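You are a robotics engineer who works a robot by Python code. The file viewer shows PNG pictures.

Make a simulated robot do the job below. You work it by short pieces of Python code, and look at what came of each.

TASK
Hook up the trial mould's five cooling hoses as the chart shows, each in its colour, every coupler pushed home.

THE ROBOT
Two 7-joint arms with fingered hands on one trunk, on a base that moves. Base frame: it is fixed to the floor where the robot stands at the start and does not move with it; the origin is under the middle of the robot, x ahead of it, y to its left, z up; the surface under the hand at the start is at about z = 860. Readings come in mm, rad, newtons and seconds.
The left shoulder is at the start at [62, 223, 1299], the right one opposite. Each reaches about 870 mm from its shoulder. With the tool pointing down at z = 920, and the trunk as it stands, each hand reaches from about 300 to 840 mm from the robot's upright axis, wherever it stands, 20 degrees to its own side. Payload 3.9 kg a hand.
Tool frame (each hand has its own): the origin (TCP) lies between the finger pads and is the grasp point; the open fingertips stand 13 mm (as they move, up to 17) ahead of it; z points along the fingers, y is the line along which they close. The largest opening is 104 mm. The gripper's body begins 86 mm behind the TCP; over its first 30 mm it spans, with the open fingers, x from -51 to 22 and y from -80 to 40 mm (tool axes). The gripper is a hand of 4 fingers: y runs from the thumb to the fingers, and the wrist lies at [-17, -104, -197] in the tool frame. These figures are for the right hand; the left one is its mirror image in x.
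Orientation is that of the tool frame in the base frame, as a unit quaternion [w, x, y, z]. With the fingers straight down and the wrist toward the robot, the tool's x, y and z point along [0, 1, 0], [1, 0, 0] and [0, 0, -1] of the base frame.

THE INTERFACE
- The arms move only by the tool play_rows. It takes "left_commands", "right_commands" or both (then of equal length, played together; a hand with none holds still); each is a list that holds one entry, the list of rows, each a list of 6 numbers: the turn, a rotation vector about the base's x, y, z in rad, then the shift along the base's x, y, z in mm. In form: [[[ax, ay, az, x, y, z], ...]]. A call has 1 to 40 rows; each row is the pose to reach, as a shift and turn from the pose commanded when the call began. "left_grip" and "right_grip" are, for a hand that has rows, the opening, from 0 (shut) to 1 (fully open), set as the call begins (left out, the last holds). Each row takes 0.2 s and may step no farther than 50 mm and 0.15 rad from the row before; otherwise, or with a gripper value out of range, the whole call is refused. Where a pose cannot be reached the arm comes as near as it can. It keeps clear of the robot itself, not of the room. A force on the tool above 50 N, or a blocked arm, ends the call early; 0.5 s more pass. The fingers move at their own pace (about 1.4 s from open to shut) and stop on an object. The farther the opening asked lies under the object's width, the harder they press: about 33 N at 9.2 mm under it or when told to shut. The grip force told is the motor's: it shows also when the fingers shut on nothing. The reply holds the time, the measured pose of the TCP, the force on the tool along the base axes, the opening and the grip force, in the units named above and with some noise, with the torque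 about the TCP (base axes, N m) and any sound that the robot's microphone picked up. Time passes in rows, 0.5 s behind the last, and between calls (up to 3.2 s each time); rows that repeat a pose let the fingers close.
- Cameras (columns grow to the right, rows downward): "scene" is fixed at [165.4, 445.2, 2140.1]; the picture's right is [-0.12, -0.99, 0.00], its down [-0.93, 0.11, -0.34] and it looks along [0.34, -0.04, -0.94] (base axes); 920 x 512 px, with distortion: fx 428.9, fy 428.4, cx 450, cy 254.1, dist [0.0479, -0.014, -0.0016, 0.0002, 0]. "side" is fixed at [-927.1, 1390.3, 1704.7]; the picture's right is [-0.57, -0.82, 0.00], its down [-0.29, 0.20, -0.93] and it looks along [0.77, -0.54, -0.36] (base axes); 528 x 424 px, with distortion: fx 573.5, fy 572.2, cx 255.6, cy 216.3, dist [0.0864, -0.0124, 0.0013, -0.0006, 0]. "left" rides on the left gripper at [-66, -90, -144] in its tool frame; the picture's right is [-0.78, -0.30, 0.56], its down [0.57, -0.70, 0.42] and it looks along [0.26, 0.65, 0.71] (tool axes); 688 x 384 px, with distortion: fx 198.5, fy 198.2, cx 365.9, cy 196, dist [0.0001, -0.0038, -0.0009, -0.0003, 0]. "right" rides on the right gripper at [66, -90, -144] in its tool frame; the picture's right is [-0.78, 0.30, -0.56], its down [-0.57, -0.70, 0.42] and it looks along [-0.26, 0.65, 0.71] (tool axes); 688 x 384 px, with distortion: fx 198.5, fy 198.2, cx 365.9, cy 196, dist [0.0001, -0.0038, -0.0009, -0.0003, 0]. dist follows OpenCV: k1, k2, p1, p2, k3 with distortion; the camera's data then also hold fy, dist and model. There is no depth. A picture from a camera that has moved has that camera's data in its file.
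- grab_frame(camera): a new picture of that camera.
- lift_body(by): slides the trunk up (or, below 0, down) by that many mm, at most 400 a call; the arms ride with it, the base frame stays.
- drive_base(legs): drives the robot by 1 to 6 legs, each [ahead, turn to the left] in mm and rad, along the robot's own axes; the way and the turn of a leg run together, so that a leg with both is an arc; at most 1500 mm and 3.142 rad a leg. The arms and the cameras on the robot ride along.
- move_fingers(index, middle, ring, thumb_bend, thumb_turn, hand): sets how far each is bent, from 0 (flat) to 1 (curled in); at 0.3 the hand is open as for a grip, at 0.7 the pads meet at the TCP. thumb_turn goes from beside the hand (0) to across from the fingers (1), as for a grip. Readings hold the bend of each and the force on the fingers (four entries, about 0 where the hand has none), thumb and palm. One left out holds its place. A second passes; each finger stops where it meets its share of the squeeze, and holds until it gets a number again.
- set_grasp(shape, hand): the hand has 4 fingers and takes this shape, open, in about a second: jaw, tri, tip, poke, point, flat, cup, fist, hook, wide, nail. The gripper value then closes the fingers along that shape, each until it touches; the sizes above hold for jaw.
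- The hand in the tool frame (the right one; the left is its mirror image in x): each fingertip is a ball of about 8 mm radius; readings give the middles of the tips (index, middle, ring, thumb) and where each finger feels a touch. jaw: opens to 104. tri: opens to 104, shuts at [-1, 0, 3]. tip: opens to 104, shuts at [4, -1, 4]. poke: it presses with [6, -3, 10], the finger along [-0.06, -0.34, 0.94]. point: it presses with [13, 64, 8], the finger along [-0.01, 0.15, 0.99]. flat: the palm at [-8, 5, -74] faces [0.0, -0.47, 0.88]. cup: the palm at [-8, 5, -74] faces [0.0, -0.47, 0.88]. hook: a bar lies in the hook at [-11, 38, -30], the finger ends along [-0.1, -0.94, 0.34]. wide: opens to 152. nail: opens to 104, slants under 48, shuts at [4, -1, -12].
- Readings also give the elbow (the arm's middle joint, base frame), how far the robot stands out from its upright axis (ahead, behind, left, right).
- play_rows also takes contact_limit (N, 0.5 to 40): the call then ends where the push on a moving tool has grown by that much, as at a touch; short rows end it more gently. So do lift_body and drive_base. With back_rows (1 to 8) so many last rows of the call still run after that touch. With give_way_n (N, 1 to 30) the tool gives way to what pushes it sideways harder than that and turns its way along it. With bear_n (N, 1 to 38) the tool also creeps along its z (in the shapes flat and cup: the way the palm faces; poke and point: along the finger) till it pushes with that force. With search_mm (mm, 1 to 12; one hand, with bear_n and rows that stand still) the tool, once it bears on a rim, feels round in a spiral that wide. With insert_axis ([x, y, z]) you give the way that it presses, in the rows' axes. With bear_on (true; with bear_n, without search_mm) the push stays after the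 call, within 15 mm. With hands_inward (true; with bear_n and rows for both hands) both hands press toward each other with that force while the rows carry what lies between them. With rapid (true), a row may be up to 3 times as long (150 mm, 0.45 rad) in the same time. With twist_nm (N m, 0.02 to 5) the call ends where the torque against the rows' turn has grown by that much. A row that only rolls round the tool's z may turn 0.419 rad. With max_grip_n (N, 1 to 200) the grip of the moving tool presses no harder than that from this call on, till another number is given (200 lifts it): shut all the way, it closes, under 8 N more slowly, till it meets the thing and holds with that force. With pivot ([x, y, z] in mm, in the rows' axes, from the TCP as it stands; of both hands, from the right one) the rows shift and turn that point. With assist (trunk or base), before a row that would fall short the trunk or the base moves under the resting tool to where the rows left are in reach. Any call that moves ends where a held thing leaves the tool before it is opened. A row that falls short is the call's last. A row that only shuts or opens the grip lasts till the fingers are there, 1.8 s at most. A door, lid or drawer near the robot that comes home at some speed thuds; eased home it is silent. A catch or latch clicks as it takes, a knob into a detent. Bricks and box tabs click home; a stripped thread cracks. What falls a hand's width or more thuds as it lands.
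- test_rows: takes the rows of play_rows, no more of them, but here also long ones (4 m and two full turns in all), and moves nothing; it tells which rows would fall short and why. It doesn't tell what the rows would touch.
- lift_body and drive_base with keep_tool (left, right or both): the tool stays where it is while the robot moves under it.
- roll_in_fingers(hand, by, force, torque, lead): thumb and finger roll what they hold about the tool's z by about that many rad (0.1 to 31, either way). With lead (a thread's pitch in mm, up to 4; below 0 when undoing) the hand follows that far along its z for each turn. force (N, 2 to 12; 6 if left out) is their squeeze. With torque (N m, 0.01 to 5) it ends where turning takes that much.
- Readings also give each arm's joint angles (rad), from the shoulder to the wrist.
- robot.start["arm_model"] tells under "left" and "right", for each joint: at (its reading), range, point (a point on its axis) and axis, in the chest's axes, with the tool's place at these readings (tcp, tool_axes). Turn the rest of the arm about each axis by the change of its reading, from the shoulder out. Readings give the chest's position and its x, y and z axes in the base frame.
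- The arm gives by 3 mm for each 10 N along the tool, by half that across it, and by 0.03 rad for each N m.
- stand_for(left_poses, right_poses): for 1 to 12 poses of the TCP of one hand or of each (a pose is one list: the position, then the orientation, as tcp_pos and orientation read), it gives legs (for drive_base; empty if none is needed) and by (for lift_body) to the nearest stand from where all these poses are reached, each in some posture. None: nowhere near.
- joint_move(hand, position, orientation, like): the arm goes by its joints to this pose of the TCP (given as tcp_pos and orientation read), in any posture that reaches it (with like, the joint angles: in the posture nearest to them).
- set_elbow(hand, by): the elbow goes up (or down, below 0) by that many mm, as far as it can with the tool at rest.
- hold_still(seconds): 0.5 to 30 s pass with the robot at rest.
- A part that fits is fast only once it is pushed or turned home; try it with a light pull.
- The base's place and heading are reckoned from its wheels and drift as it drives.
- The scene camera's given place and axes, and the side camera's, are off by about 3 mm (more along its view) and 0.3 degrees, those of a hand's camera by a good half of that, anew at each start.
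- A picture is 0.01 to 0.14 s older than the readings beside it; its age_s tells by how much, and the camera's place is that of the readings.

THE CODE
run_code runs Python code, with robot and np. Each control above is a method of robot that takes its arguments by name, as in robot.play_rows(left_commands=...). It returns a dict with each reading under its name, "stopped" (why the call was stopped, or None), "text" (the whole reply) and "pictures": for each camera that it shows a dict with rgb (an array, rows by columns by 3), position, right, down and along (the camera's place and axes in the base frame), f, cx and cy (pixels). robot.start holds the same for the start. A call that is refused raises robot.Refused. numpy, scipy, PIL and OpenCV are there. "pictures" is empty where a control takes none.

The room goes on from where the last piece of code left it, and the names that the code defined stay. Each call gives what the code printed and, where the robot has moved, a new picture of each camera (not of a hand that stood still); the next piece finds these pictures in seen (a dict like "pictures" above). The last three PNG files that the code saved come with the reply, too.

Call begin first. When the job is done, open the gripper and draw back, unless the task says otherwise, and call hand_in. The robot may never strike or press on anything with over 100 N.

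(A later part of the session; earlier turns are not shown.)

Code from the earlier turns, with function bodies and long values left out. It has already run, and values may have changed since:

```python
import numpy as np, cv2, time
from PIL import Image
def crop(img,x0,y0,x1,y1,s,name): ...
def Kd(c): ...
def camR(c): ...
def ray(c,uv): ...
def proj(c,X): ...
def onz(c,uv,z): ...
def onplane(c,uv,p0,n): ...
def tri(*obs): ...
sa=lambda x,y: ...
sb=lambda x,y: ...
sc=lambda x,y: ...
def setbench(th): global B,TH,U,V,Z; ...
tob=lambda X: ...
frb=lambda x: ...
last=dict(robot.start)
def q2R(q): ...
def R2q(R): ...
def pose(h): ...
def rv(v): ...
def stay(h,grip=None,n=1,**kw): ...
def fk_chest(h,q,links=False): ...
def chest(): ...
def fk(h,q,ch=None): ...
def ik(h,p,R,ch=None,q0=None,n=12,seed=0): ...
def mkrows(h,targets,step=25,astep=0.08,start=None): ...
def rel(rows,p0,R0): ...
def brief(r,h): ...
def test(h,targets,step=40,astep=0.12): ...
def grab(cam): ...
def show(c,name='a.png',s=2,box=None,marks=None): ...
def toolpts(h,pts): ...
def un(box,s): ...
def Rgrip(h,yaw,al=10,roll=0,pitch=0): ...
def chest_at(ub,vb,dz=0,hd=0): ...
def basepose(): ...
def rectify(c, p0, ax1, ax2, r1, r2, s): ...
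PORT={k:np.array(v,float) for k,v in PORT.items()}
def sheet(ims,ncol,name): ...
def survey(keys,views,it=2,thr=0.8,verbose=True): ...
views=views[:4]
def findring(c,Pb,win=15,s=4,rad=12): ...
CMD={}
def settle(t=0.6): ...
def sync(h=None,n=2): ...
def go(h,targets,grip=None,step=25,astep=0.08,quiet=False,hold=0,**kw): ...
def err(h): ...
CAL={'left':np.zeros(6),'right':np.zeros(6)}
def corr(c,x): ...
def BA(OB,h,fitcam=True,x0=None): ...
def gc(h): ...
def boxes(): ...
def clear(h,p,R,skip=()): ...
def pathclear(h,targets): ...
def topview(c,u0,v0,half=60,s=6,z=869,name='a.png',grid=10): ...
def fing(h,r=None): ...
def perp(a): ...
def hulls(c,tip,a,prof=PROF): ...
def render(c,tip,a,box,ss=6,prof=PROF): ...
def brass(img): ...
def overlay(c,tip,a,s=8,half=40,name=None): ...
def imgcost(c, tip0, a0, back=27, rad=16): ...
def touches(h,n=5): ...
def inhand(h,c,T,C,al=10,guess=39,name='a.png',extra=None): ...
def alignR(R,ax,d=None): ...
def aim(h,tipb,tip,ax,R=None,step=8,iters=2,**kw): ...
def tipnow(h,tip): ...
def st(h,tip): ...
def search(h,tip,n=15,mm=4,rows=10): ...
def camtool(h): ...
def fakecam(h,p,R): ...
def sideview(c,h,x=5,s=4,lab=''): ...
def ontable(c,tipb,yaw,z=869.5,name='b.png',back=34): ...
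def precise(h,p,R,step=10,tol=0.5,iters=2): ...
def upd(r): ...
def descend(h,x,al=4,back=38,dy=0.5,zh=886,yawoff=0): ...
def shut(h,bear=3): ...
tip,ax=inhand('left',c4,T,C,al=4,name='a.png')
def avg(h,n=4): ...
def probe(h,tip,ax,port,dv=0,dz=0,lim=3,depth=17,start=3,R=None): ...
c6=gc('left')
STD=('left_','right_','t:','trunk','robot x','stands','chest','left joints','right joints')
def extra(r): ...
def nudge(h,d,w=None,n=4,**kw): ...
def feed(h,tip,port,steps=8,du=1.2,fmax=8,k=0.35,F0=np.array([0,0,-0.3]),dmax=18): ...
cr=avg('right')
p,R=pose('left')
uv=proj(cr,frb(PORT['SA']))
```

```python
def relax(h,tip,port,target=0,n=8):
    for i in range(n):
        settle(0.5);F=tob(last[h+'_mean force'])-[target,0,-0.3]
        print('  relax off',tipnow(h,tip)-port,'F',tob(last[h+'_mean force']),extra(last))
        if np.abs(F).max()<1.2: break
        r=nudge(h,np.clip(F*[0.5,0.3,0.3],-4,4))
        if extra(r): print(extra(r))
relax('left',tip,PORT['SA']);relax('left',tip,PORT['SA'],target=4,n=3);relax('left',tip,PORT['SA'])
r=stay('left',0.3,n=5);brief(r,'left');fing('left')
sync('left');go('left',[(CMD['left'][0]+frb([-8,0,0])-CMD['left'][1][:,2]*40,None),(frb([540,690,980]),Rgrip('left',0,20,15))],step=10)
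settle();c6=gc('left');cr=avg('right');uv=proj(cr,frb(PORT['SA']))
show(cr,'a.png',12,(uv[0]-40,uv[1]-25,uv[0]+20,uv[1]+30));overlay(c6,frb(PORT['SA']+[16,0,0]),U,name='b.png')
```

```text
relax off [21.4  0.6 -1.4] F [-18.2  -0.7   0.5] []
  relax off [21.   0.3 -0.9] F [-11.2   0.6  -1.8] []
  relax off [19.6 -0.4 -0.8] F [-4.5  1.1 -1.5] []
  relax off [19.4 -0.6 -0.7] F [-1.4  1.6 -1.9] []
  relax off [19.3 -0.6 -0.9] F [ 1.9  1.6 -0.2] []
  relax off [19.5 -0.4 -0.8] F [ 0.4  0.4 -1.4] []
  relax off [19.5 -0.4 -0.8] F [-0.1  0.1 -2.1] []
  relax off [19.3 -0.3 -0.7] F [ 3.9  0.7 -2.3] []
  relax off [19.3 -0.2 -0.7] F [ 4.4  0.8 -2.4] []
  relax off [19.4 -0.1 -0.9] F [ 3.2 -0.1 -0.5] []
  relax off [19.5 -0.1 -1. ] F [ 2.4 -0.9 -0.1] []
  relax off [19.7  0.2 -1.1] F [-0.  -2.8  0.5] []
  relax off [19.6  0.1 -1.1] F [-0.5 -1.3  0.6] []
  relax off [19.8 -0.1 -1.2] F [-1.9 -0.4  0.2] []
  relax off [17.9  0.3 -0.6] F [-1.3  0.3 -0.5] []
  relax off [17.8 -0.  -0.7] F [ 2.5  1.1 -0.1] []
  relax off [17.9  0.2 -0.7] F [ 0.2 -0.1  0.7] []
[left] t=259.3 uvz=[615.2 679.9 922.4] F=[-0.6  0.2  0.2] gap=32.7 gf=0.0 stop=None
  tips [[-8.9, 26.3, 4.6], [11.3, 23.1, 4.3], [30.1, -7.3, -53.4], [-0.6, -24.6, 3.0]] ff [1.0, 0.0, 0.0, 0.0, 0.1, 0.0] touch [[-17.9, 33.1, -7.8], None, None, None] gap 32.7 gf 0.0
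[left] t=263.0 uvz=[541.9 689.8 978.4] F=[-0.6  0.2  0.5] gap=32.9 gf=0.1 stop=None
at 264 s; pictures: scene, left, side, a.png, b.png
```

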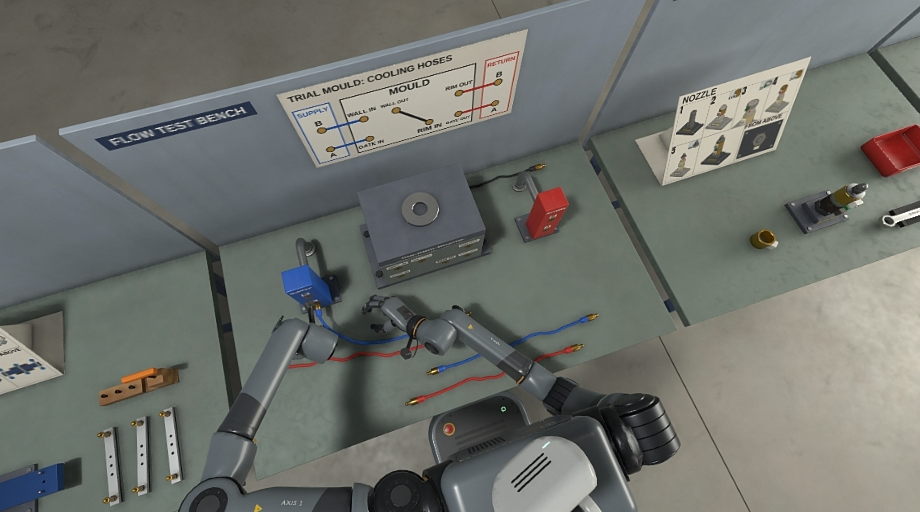

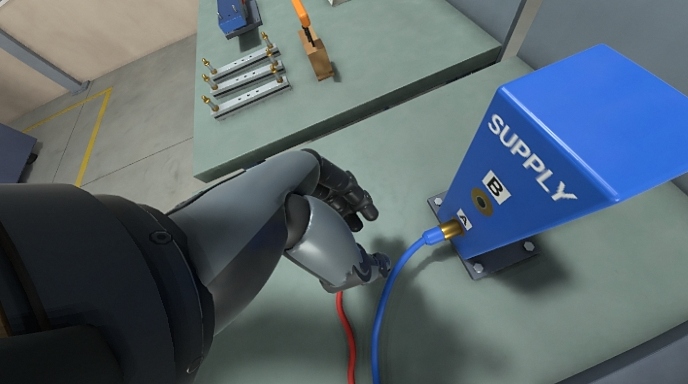

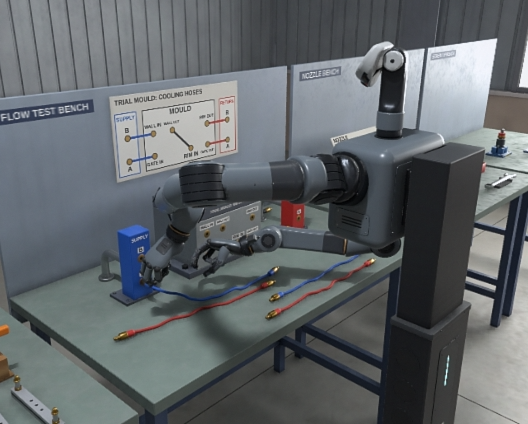

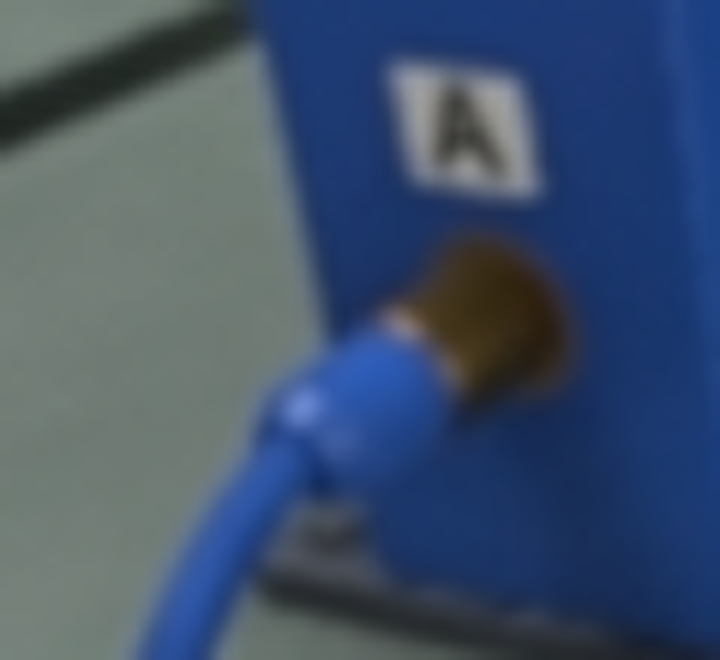

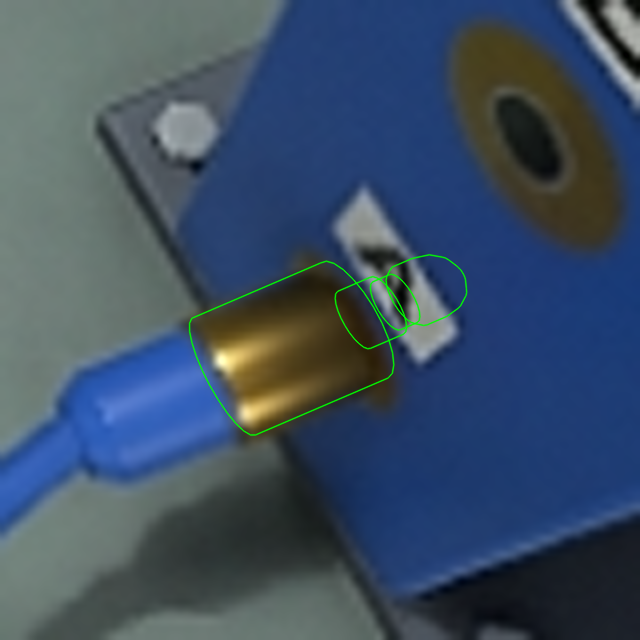

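```python
go('left',[(frb([500,720,945]),Rgrip('left',-25,4,32))],step=12);settle()
cr=avg('right');p,R=pose('left')
rad=R@np.array([0,-0.53,-0.848]);fx=-R[:,0]
im=rectify(cr,p,fx,-rad,(-70,110),(-230,20),4)
for a in range(-70,110,10):
    for b in range(-230,20,10): cv2.circle(im,(int((a+70)*4),int((b+230)*4)),1,(255,255,0) if (a%50 or b%50) else (255,0,255),-1)
cv2.drawMarker(im,(int((36.6+70)*4),int((230-156.8)*4)),(0,255,0),0,15,1)
Image.fromarray(cv2.convertScaleAbs(im,alpha=1.4)).save('a.png');print(R.T@(cr['position']-p))
```

```text
[left] t=265.9 uvz=[500.1 721.6 945.4] F=[ 0.5 -0.3  0.2] gap=32.9 gf=0.1 stop=None
[ -17.7 -284.7   46.9]
at 266 s; pictures: scene, left, side, a.png
```

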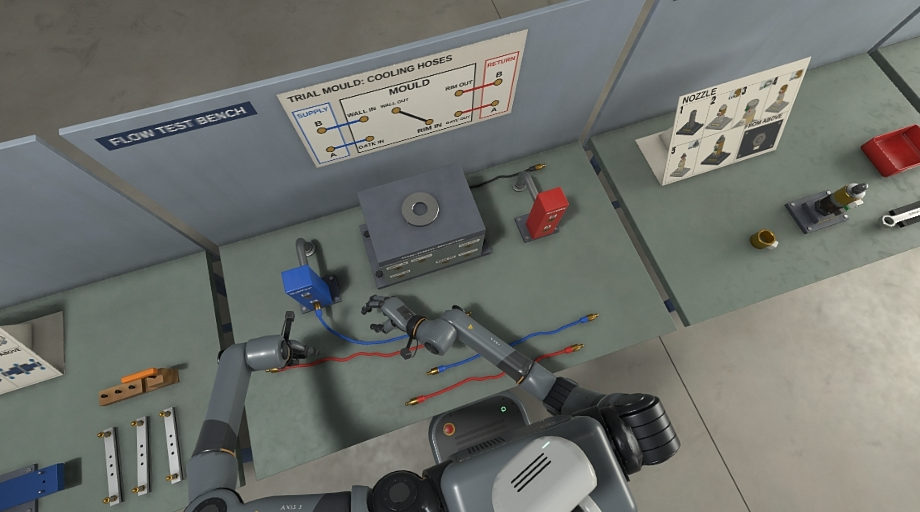

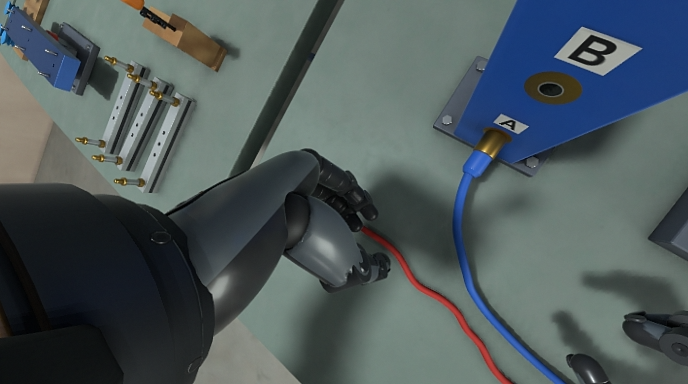

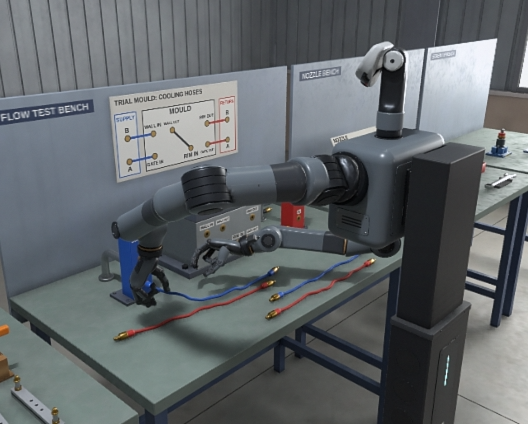

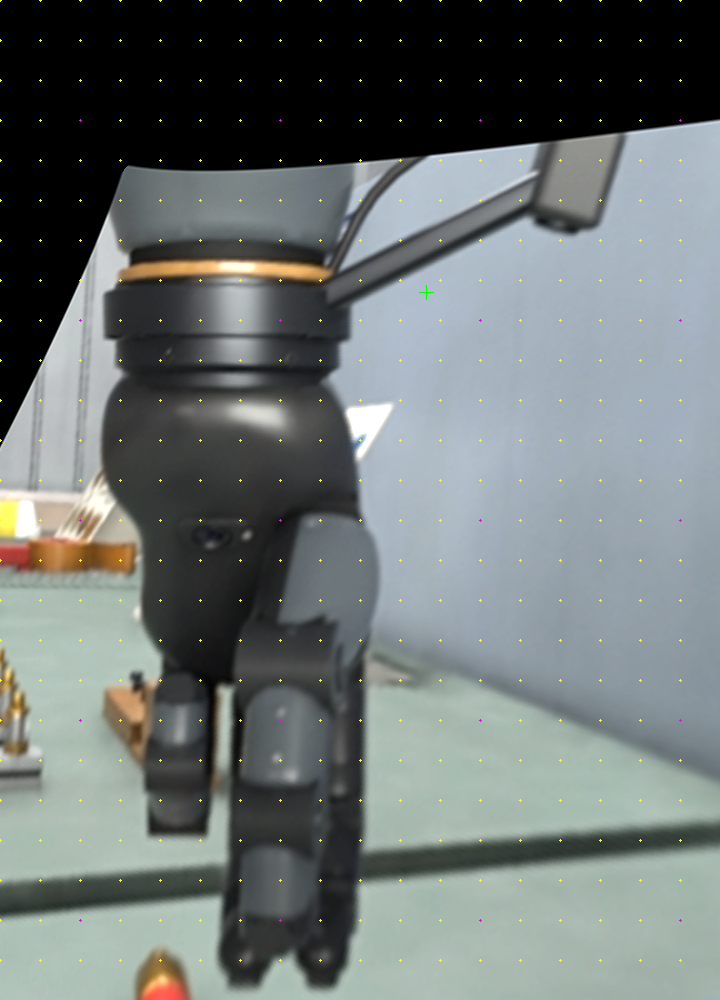

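```python
tr=[(frb([490,400,1010]),Rgrip('right',90,42,-10)),(frb([480,200,1060]),Rgrip('right',70,25,0)),(frb([480,-60,1100]),Rgrip('right',20,15,10))]
test('right',tr);go('right',tr);print(last['right_joint angles'],tob(last['right_elbow']))
Sc=grab('scene');topview(Sc,480,300,half=150,s=3,grid=50,name='b.png')
```

```text
every row is in reach
right fingertips at the last pose, as now bent (base frame): [[501.0, 25.0, 1095.0], [485.0, 16.0, 1089.0], [445.0, 16.0, 1145.0], [469.0, 60.0, 1102.0]]
[right] t=272.5 uvz=[ 479.5  -62.3 1097.3] F=[-0.6 -0.5 -0.7] gap=33.0 gf=0.0 stop=None
[-0.087, 1.203, 0.304, 2.152, -2.279, 1.733, -1.496] [ 103.5 -181.8 1206.8]
at 272 s; pictures: scene, right, side, b.png
```

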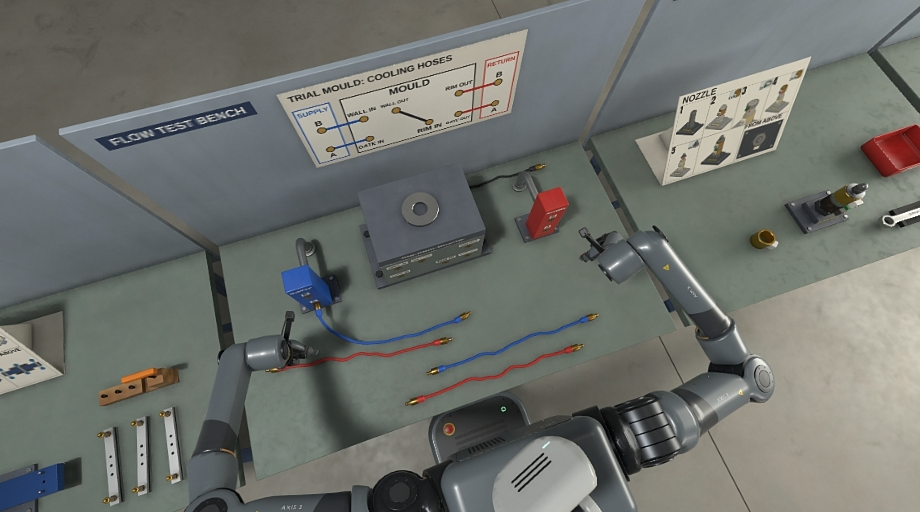

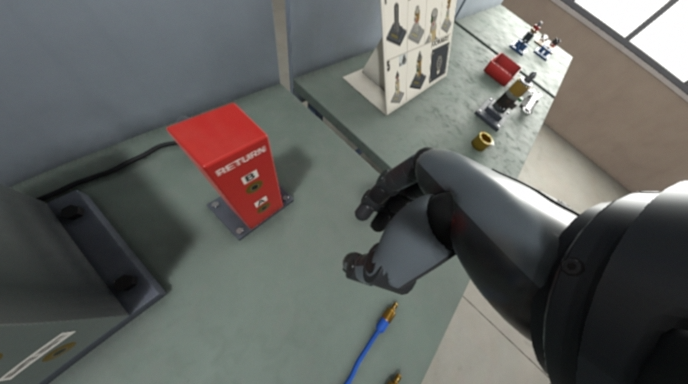

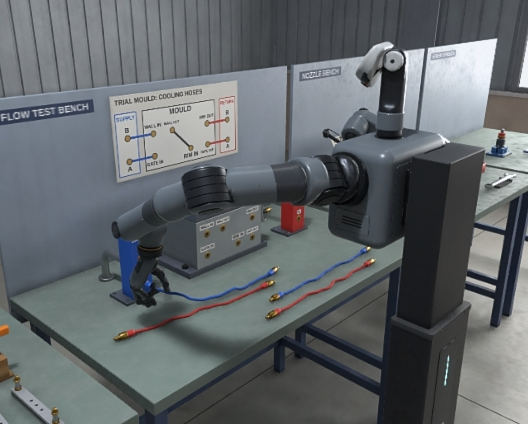

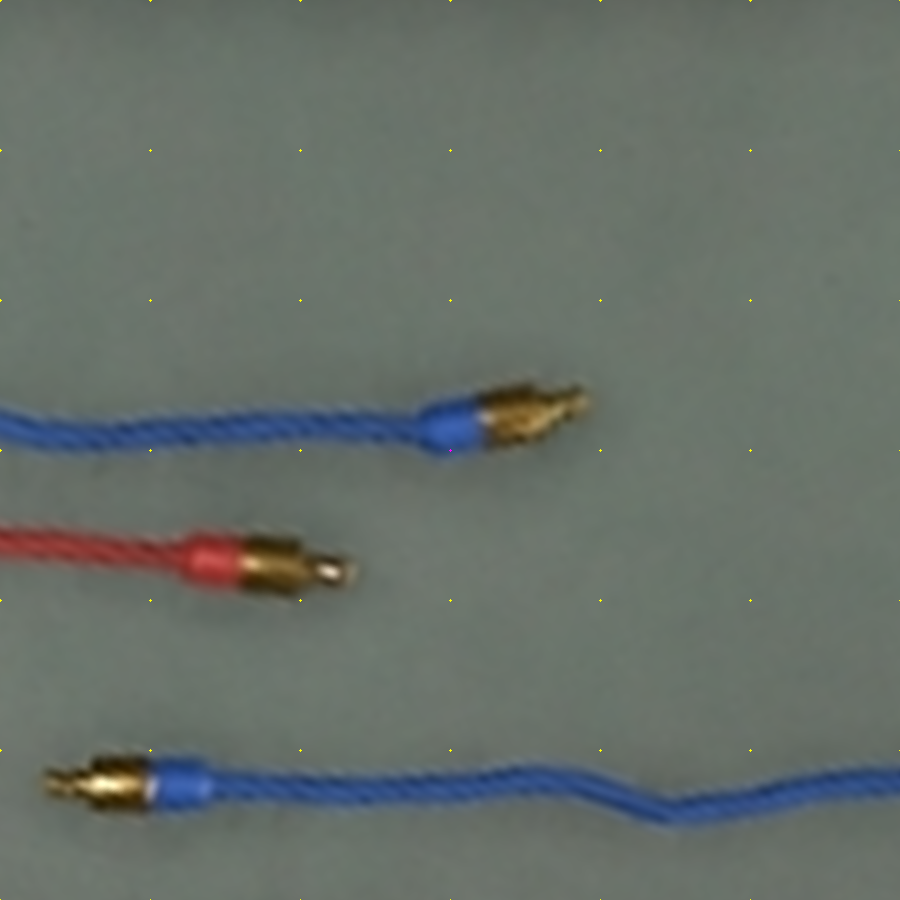

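```python
def hoverpose(h,tipb,yaw,z=925,back=55,al=4):
    d=np.array([np.cos(np.radians(yaw)),np.sin(np.radians(yaw)),0]);return frb(np.array([tipb[0],tipb[1],z])-d*back),Rgrip(h,yaw,al,0)
tg=[(frb([500,640,1020]),Rgrip('left',-30,4,15)),(frb([480,420,1000]),Rgrip('left',-70,4,0)),hoverpose('left',[476,253],-80)]
test('left',tg+[hoverpose('left',[476,253],-80,872,38)]);pathclear('left',tg)
go('left',tg,grip=0.4);settle(0.8);c1=gc('left');print(last['left_joint angles'],tob(last['left_elbow']))
x=ontable(c1,[476,253],-80);topview(c1,476,275)
```

```text
every row is in reach
left fingertips at the last pose, as now bent (base frame): [[427.0, 379.0, 867.0], [419.0, 397.0, 866.0], [383.0, 408.0, 923.0], [379.0, 369.0, 868.0]]
min clearance ((84.7, 'cam', 'sup'), [500.0, 713.0, 952.0])
[left] t=277.3 uvz=[467.5 307.8 925.5] F=[ 0.7 -0.  -0.8] gap=41.4 gf=0.1 stop=None
[1.189, 0.684, -1.492, 1.958, -2.571, 1.424, -1.267] [ 376.9  637.6 1246.6]
on table: tip [474.5 256.5] yaw -78.6 cost 5.9
at 278 s; pictures: scene, left, side, b.png, a.png
```

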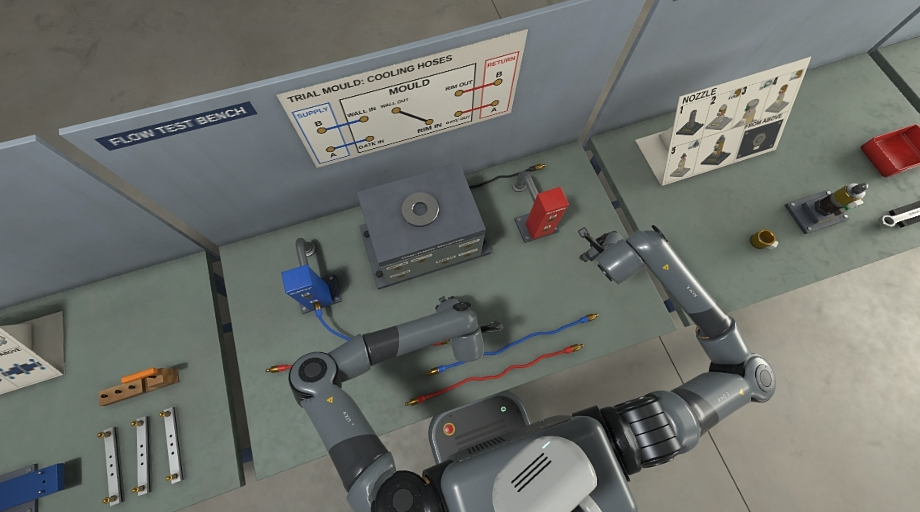

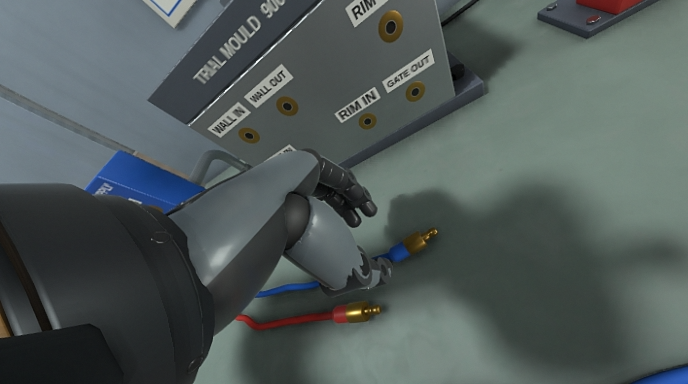

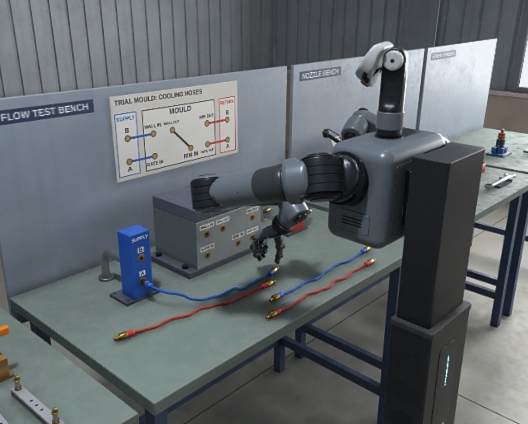

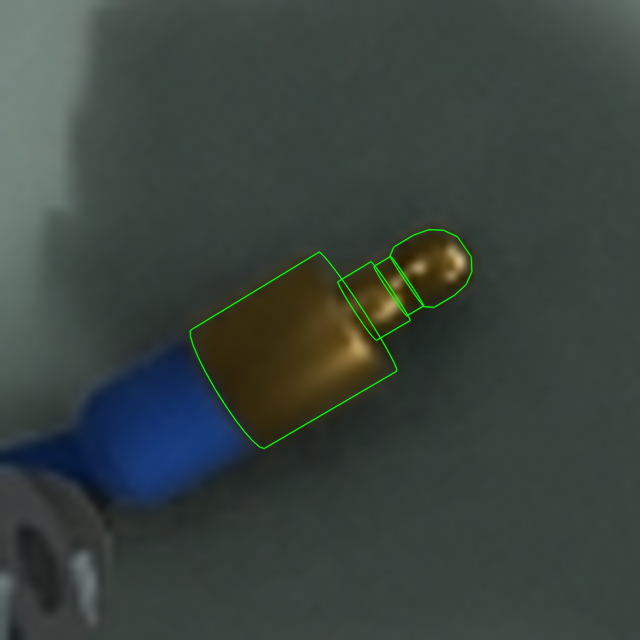

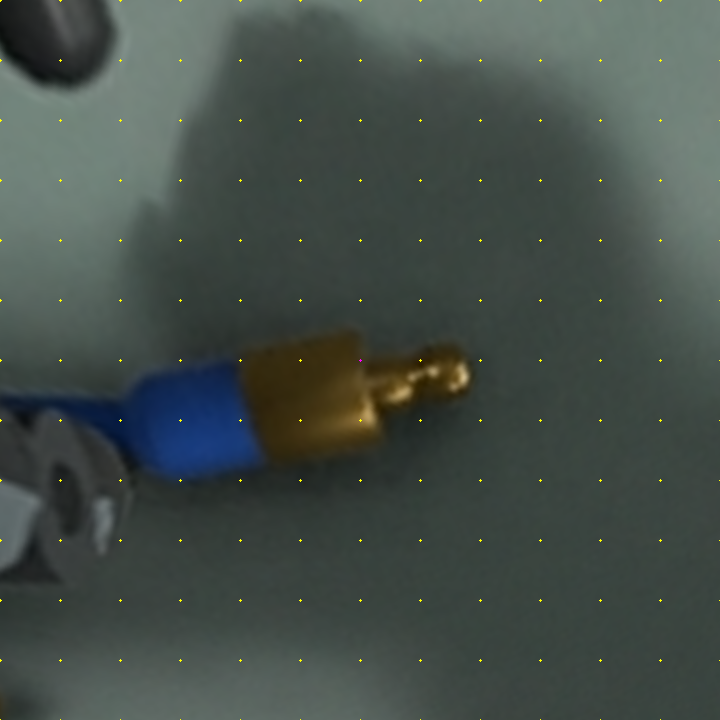

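```python
views.append(('left',grab('left')))
descend('left',x,al=5,back=38.5);shut('left')
sync('left');b=tob(CMD['left'][0])
tg=[(frb(b+[0,5,40]),None),(frb([495,340,950]),Rgrip('left',-58,5,5)),(frb([525,400,950]),Rgrip('left',-25,5,20)),(frb([530,423,925]),Rgrip('left',0,5,32))]
pathclear('left',tg);go('left',tg[:1],step=8,quiet=True);fing('left');go('left',tg[1:],step=12,astep=0.06)
T,C=touches('left');print(T,C);c4=gc('left');views.append(('left',grab('left')));tip,ax=inhand('left',c4,T,C,al=5,name='a.png');fing('left')
```

```text
[(102.0, 'pipI', 'mould'), (106.4, 'pipM', 'mould'), (110.3, 'mcpI', 'mould')]
[left] t=285.4 uvz=[468.5 293.7 874.1] F=[0.3 0.1 1.9] gap=42.2 gf=0.1 stop=None
  tips [[-9.5, 27.9, 3.9], [11.4, 27.8, 4.1], [30.1, -7.3, -53.4], [-0.3, -30.0, 3.1]] ff [0.1, 1.5, 0.1, 0.1, 0.0, 0.0] touch [None, [16.0, 27.0, 13.0], None, None] gap 42.2 gf 0.1
[left] t=288.9 uvz=[468.4 294.1 873.4] F=[0.7 0.2 3. ] gap=19.5 gf=0.0 stop=None
  tips [[-8.0, 17.7, 3.5], [10.5, 18.5, 3.7], [30.1, -7.3, -53.4], [0.0, -18.7, 3.8]] ff [0.1, 2.8, 0.0, 0.0, 0.0, 0.1] touch [None, [15.5, 16.2, 12.5], None, None] gap 19.5 gf 0.0
[left] t=290.9 uvz=[466.4 292.4 873.1] F=[0.1 0.1 1.6] gap=8.4 gf=32.8 stop=None
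  tips [[-7.9, 14.3, 5.1], [11.3, 13.1, 3.0], [30.2, -4.7, -64.3], [1.3, -14.0, 1.4]] ff [19.0, 13.9, 0.1, 0.0, 33.0, 0.0] touch [[-8.2, 8.8, 4.2], [11.4, 7.5, 2.6], None, [0.1, -8.9, 3.3]] gap 8.4 gf 32.8
min clearance ((35.0, 'cam', 'mould'), [530.0, 423.0, 925.0])
  tips [[-7.9, 14.3, 5.1], [11.7, 11.1, 3.7], [30.2, -4.7, -64.3], [1.3, -14.0, 1.4]] ff [18.9, 13.7, 0.0, 0.0, 32.9, 0.1] touch [[-7.8, 9.3, 4.4], [11.3, 7.4, 2.8], None, [-0.2, -8.7, 3.3]] gap 8.4 gf 33.0
[left] t=299.3 uvz=[532.4 423.6 925.4] F=[ 0.1  0.2 -1.3] gap=8.1 gf=33.2 stop=None
[[-8.1  9.1  5.1]
 [11.3  7.   3.1]
 [-1.  -9.   2.8]] [[ -7.9  14.3   5.1]
 [ 11.7  11.1   3.7]
 [ -0.2 -13.6   3. ]]
inhand: len 36.4 y -0.4 z 2.8 yaw 6.0 pitch 2.3 cost 25.2 tip [-36.    3.4   7.4] | world tip [568.8 423.8 920. ] dir deg (v,z) [ 3.7 -5.5]
  tips [[-7.9, 14.3, 5.1], [11.7, 11.1, 3.7], [30.1, -4.7, -63.8], [-0.2, -13.6, 3.0]] ff [19.0, 13.0, 0.0, 0.1, 32.5, 0.0] touch [[-8.0, 9.4, 5.1], [11.2, 6.6, 3.0], None, [-1.3, -9.4, 2.5]] gap 8.1 gf 32.9
at 302 s; pictures: scene, left, side, a.png
```

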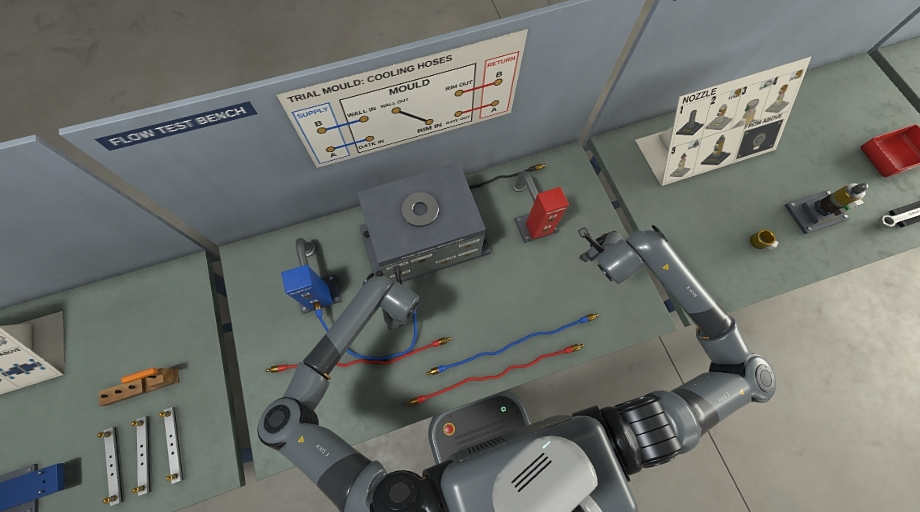

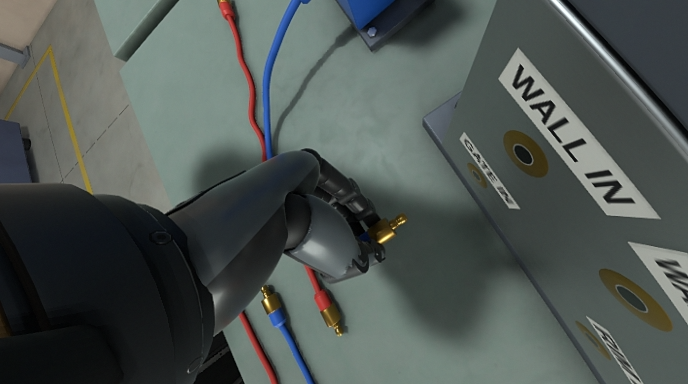

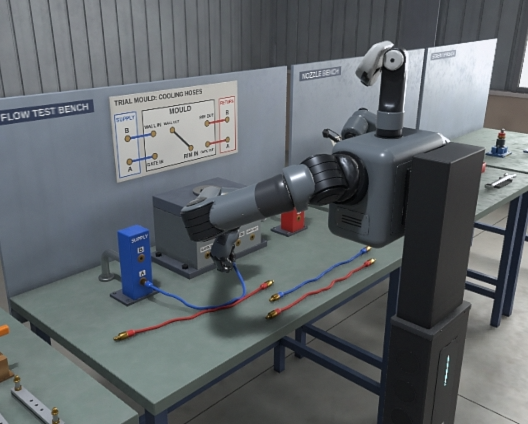

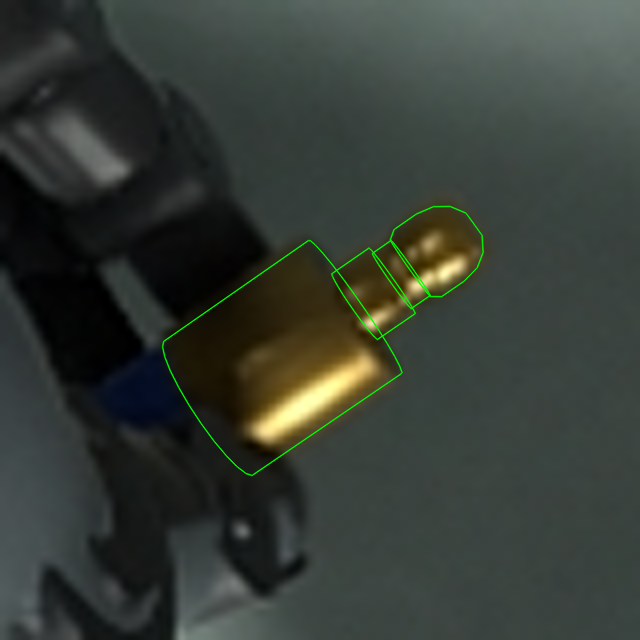

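```python
PORT['GI']=np.array([635,424,920.]);PORT['WI']=np.array([635,424,995.]);PORT['WO']=np.array([635,354,995.]);PORT['RI']=np.array([635,284,920.]);PORT['GO']=np.array([635,214,920.]);PORT['RO']=np.array([635,214,995.])
cv_=[(h,corr(c,CAL[h])) for h,c in views]
_=survey(['GI','WI','WO','RI','GO','RO'],cv_,thr=0.75)
def portview(c,k,z=None):
    X,s_=findring(c,PORT[k]);uv=proj(c,frb(X));return tob(onz(c,uv,PORT[k][2] if z is None else z)),round(s_,2)
for k,z in [('GI',920),('WI',995),('WO',995),('RI',920)]: print(k,portview(c4,k,z),portview(c1,k,z))
```

```text
GI [633.1 423.2 924.2] [(2, 0.85), (3, 0.89), (4, 0.82)] [0.3, 0.4, 0.2]
WI [634.7 423.2 995.3] [(2, 0.78), (3, 0.89), (4, 0.82), (5, 0.86), (11, 0.9), (12, 0.8)] [1.4, 1.5, 0.3, 0.5, 1.7, 0.7]
WO [634.8 353.5 994.3] [(3, 0.85), (4, 0.82), (5, 0.81), (11, 0.88)] [1.6, 0.3, 0.6, 0.9]
RI [634.2 282.6 919. ] [(11, 0.88), (12, 0.76)] [0.4, 0.4]
GO [635. 214. 920.] [(11, 0.9)] [array([635. , 212.7, 917.8])]
RO [635. 214. 995.] [(11, 0.84)] [array([635. , 212.8, 993.1])]
GI (array([634.9, 422.7, 920. ]), 0.64) (array([639. , 415.7, 920. ]), 0.47)
WI (array([634.7, 422.5, 995. ]), 0.78) (array([630.3, 419.8, 995. ]), 0.92)
WO (array([634.1, 353. , 995. ]), 0.64) (array([630., 351., 995.]), 0.9)
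RI (array([634.2, 283. , 920. ]), 0.75) (array([631.9, 282.4, 920. ]), 0.9)
at 302 s; pictures: none, as the robot has not moved
```

```python
for k,g in {'GI':[634.8,422.8,919.5],'WI':[634.8,422.8,994.5],'WO':[634.5,353,994.5],'RI':[634.2,283,919.3],'GO':[634,213,919.2],'RO':[634,213,994.2]}.items(): PORT[k]=np.array(g,float)
R=alignR(pose('left')[1],ax);print(clear('left',frb(PORT['GI']+[12,0,0])-R@tip,R))
aim('left',PORT['GI']-[45,0,0],tip,ax,iters=1);c5=gc('left');print(portview(c5,'GI'),portview(c5,'WI'))
aim('left',PORT['GI']-[12,0,0],tip,ax,iters=1,contact_limit=5)
probe('left',tip,ax,PORT['GI'],0,0)
```

```text
[(-1.1, 'cam', 'mould'), (3.2, 'dipI', 'mould'), (6.2, 'tipI', 'mould')]
tip at [589.2 423.  919.4] dir [-0.  -0.1] F [ 0.  -0.2 -0.4]
(array([634.7, 423.2, 919.5]), 0.59) (array([634.4, 423.1, 994.5]), 0.72)
tip at [622.9 423.3 919.9] dir [0. 0.] F [ 0.5 -0.1 -0.1]
probe from [-3.7 -0.2  1.1] -> depth/off [ 2.5 -0.4 -0.2] F [-1.1  0.4 -0.9] gf 32.7 stopped []
at 315 s; pictures: scene, left, side
```

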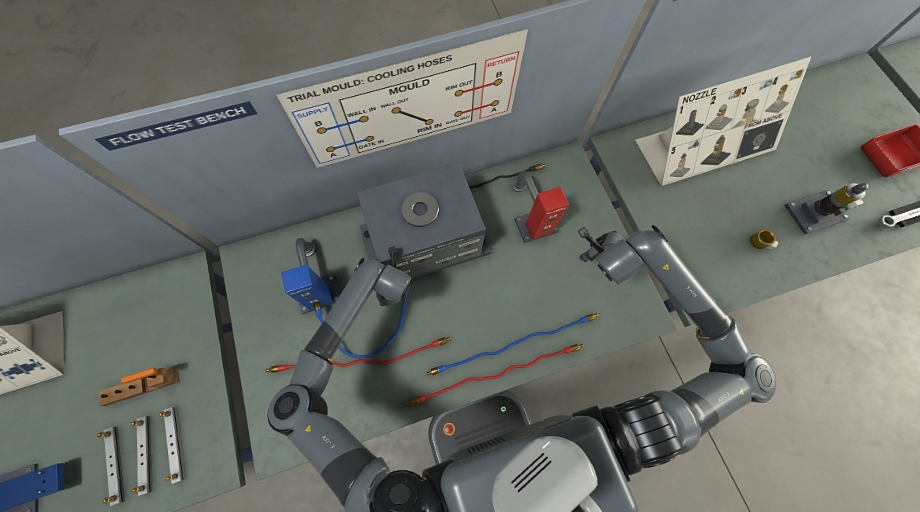

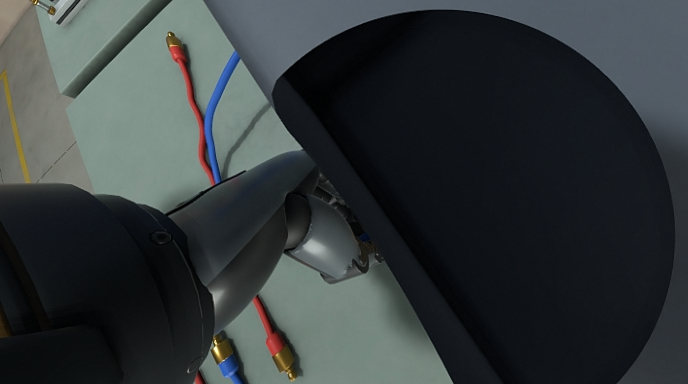

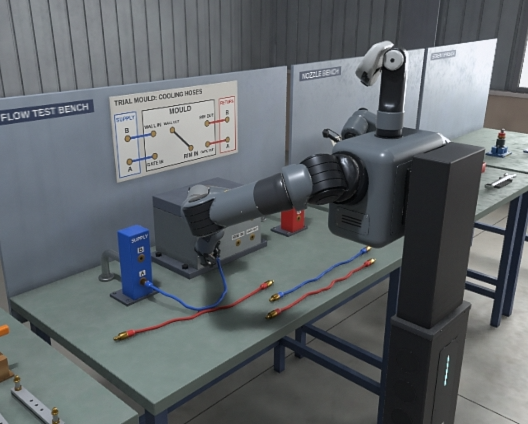

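```python
def feed(h,tip,port,steps=8,du=1.2,fmax=8,k=0.35,F0=np.array([0,0,-0.3]),dmax=18):
    settle(0.5);F=tob(last[h+'_mean force'])-F0;clicked=False
    for i in range(steps):
        d=np.r_[du,np.clip(k*F[1:],-0.9,0.9)]
        if np.hypot(*F[1:])>3: d[0]=0.3*du
        r=nudge(h,d,n=2);e=extra(r);r2=settle(0.5);e+=extra(r2);F=tob(last[h+'_mean force'])-F0;t=tipnow(h,tip)-port
        tc=last.get(h+'_touch')
        print(i,'off',t,'F',F,'gap',last[h+'_finger_gap'],'gf',last[h+'_grip_force'],'tz',[None if q is None else q[2] for q in tc] if tc else None,'thx',last[h+'_fingertips'][3][0],e)
        if any('snap' in l or 'click' in l for l in e): clicked=True;break
        if r['stopped'] or -F[0]>fmax or t[0]>dmax or last[h+'_finger_gap']<5.5 or last[h+'_grip_force']<27: break
    return clicked
feed('left',tip,PORT['GI'],steps=8,fmax=7)
```

```text
0 off [ 2.8 -0.  -0. ] F [-3.2  0.5 -1.6] gap 8.4 gf 33.0 tz [4.2, 3.1, None, 2.9] thx 0.2 []
1 off [ 3.8  0.5 -0.7] F [-4.2  0.  -0.9] gap 8.4 gf 33.0 tz [4.1, 3.2, None, 2.8] thx 0.8 []
2 off [ 4.2  0.5 -1.1] F [-5.   0.1 -0.4] gap 8.5 gf 33.3 tz [4.6, 3.4, None, 2.9] thx 0.8 []
3 off [ 5.   1.2 -0. ] F [-6.8  1.  -0.8] gap 7.7 gf 33.3 tz [4.0, 3.1, None, 3.4] thx 0.8 []
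4 off [ 8.2  0.3 -0.5] F [-5.3  0.3 -0.1] gap 7.7 gf 32.2 tz [4.0, 2.6, None, 2.7] thx -0.1 []
5 off [ 8.1  0.3 -1.7] F [-4.7 -0.7 -0.1] gap 7.7 gf 32.8 tz [4.4, 2.8, None, 2.9] thx -0.1 []
6 off [ 8.2  0.1 -1.7] F [-7.4  0.5 -0.3] gap 7.6 gf 33.2 tz [4.3, 2.4, None, 3.2] thx -0.1 []
at 323 s; pictures: scene, left, side
```

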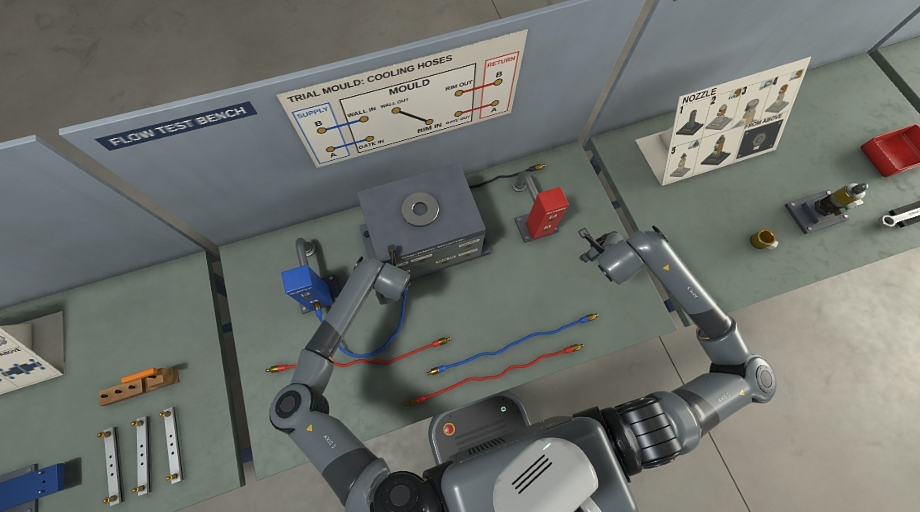

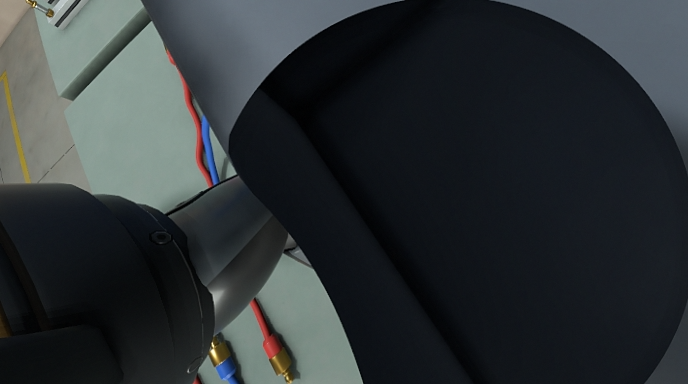

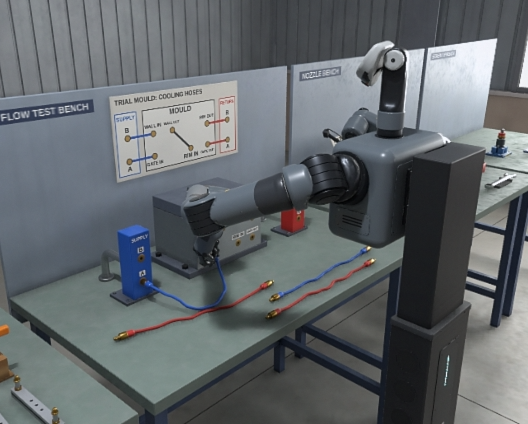

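```python
ok=feed('left',tip,PORT['GI'],steps=14,fmax=24,dmax=18);fing('left');print(ok)
```

```text
0 off [ 8.7  0.1 -1.7] F [-8.7 -0.1 -0. ] gap 7.6 gf 33.4 tz [3.2, 2.5, None, 3.1] thx -0.1 []
1 off [ 9.4  0.6 -0.5] F [-9.7  0.3 -0.1] gap 7.6 gf 33.2 tz [3.8, 2.4, None, 3.6] thx -0.1 []
2 off [10.   0.3 -0.5] F [-11.4   1.3  -0. ] gap 7.6 gf 33.4 tz [4.3, 2.7, None, 3.1] thx 0.2 []
3 off [10.5  0.6 -0.4] F [-12.2   0.5   0.1] gap 7.6 gf 32.9 tz [4.7, 2.6, None, 3.1] thx 0.2 []
4 off [10.5  0.6 -0.9] F [-14.8   0.6   0.4] gap 7.6 gf 33.4 tz [4.6, 3.3, None, 3.2] thx 0.2 []
5 off [10.8  0.4 -1. ] F [-16.    0.7   0.4] gap 7.7 gf 32.9 tz [4.0, 2.7, None, 2.2] thx 0.2 []
6 off [13.7  0.  -0.6] F [-16.2   0.2   0.4] gap 8.3 gf 33.0 tz [4.2, 2.7, None, 2.6] thx 2.2 []
7 off [13.7  0.  -0.7] F [-17.1   0.    0.6] gap 8.0 gf 33.6 tz [4.1, 3.3, None, 2.9] thx 3.0 []
8 off [14.   0.8 -0.7] F [-16.7   0.2   0.5] gap 8.0 gf 32.8 tz [3.6, 4.2, None, 3.5] thx 4.0 []
9 off [15.4  1.2  0.2] F [-17.5   0.    0.3] gap 8.0 gf 33.4 tz [4.5, 3.0, None, 2.3] thx 5.3 []
10 off [15.   1.6 -1.8] F [-18.9   0.3   0.8] gap 8.0 gf 33.3 tz [5.2, 3.0, None, 1.9] thx 6.4 []
11 off [16.7  1.5 -0.7] F [-19.6   0.   -0.5] gap 7.8 gf 32.9 tz [4.1, 3.2, None, 2.4] thx 6.4 []
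12 off [16.9  1.5 -0.5] F [-21.4  -0.2   0.8] gap 7.8 gf 33.1 tz [4.3, 3.8, None, 2.1] thx 7.1 []
13 off [18.1  1.6 -0.3] F [-21.8  -0.9  -0.4] gap 7.7 gf 33.1 tz [4.5, 3.2, None, 1.9] thx 7.9 []
  tips [[-7.9, 13.5, 3.8], [10.9, 11.4, 3.2], [30.1, -4.7, -63.8], [7.9, -14.8, 1.6]] ff [17.7, 14.8, 0.0, 0.0, 36.9, 0.0] touch [[-8.4, 8.1, 4.5], [11.7, 7.1, 3.2], None, [6.1, -10.0, 1.9]] gap 7.7 gf 33.1
False
at 338 s; pictures: scene, left, side
```

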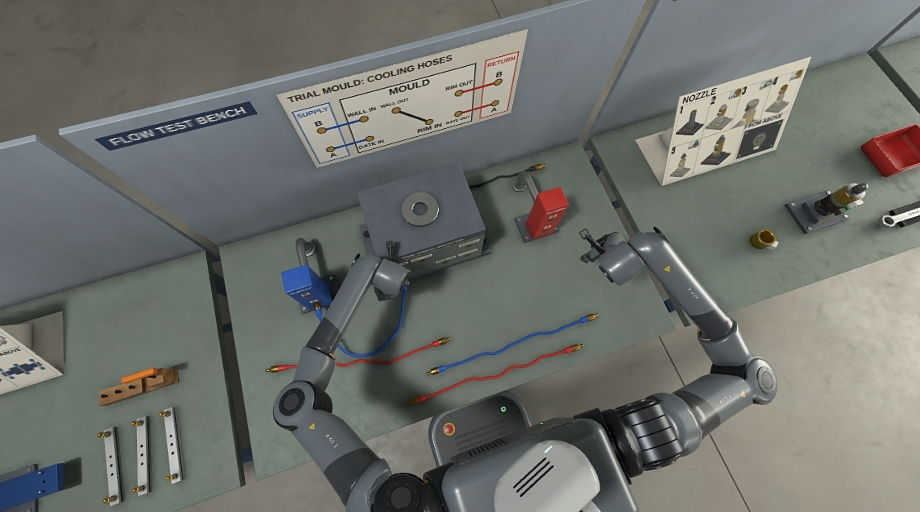

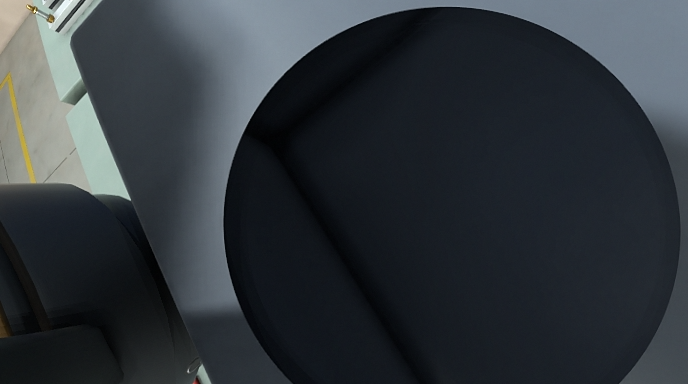

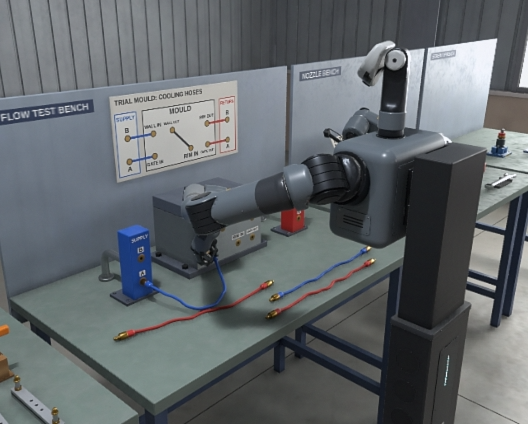

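```python
def wrench(h,tip,ax,n=4,depth=5):
    Fs=[];Ts=[]
    for i in range(n): settle(0.5);Fs.append(last[h+'_mean force']);Ts.append(last[h+'_torque'])
    F=np.mean(Fs,0);T_=np.mean(Ts,0);p,R=pose(h);r_=R@(tip-ax*depth)/1000
    M=T_-np.cross(r_,F);print('  F',tob(F),'M at nose (mNm)',(tob(M)*1000).round());return tob(F),tob(M)
wrench('left',tip-8*ax,ax)
relax('left',tip,PORT['GI'],target=-2,n=5);fing('left');wrench('left',tip-8*ax,ax)
pr_,Rr_=frb([560,290,950]),Rgrip('right',85,40,-10)
fc=fakecam('right',pr_,Rr_);print(tob(fc['position']),proj(fc,[frb(PORT['GI'])]))
tr=[(frb([500,100,1020]),Rgrip('right',60,25,0)),(pr_,Rr_)];test('right',tr);pathclear('right',tr)
```

```text
F [-22.   -0.3  -0.8] M at nose (mNm) [  1.  71. 171.]
  relax off [18.1  1.7 -0.3] F [-21.8  -0.4  -0.6] []
  relax off [17.7  1.6 -0.2] F [-14.9   0.2   0.6] []
  relax off [16.8  2.2  0.5] F [-9.6 -0.3 -1.6] []
  relax off [16.5  2.2  0.6] F [-3.  -0.4 -0.8] []
  tips [[-7.9, 13.5, 3.8], [10.9, 11.4, 3.2], [30.1, -4.7, -63.8], [7.1, -14.8, 2.1]] ff [17.2, 14.5, 0.0, 0.0, 33.7, 0.1] touch [[-7.9, 8.0, 4.1], [10.9, 6.2, 2.4], None, [5.9, -10.5, 1.9]] gap 7.7 gf 32.9
  F [-2.6 -1.1 -1. ] M at nose (mNm) [-10.  80. 150.]
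[ 441.2  257.4 1086.1] [284.6 197.6]
every row is in reach
right fingertips at the last pose, as now bent (base frame): [[510.0, 411.0, 958.0], [514.0, 396.0, 945.0], [485.0, 340.0, 972.0], [465.0, 397.0, 946.0]]
min clearance ((18.9, 'pipM', 'mould'), [560.0, 290.0, 950.0])
at 347 s; pictures: scene, right, side
```

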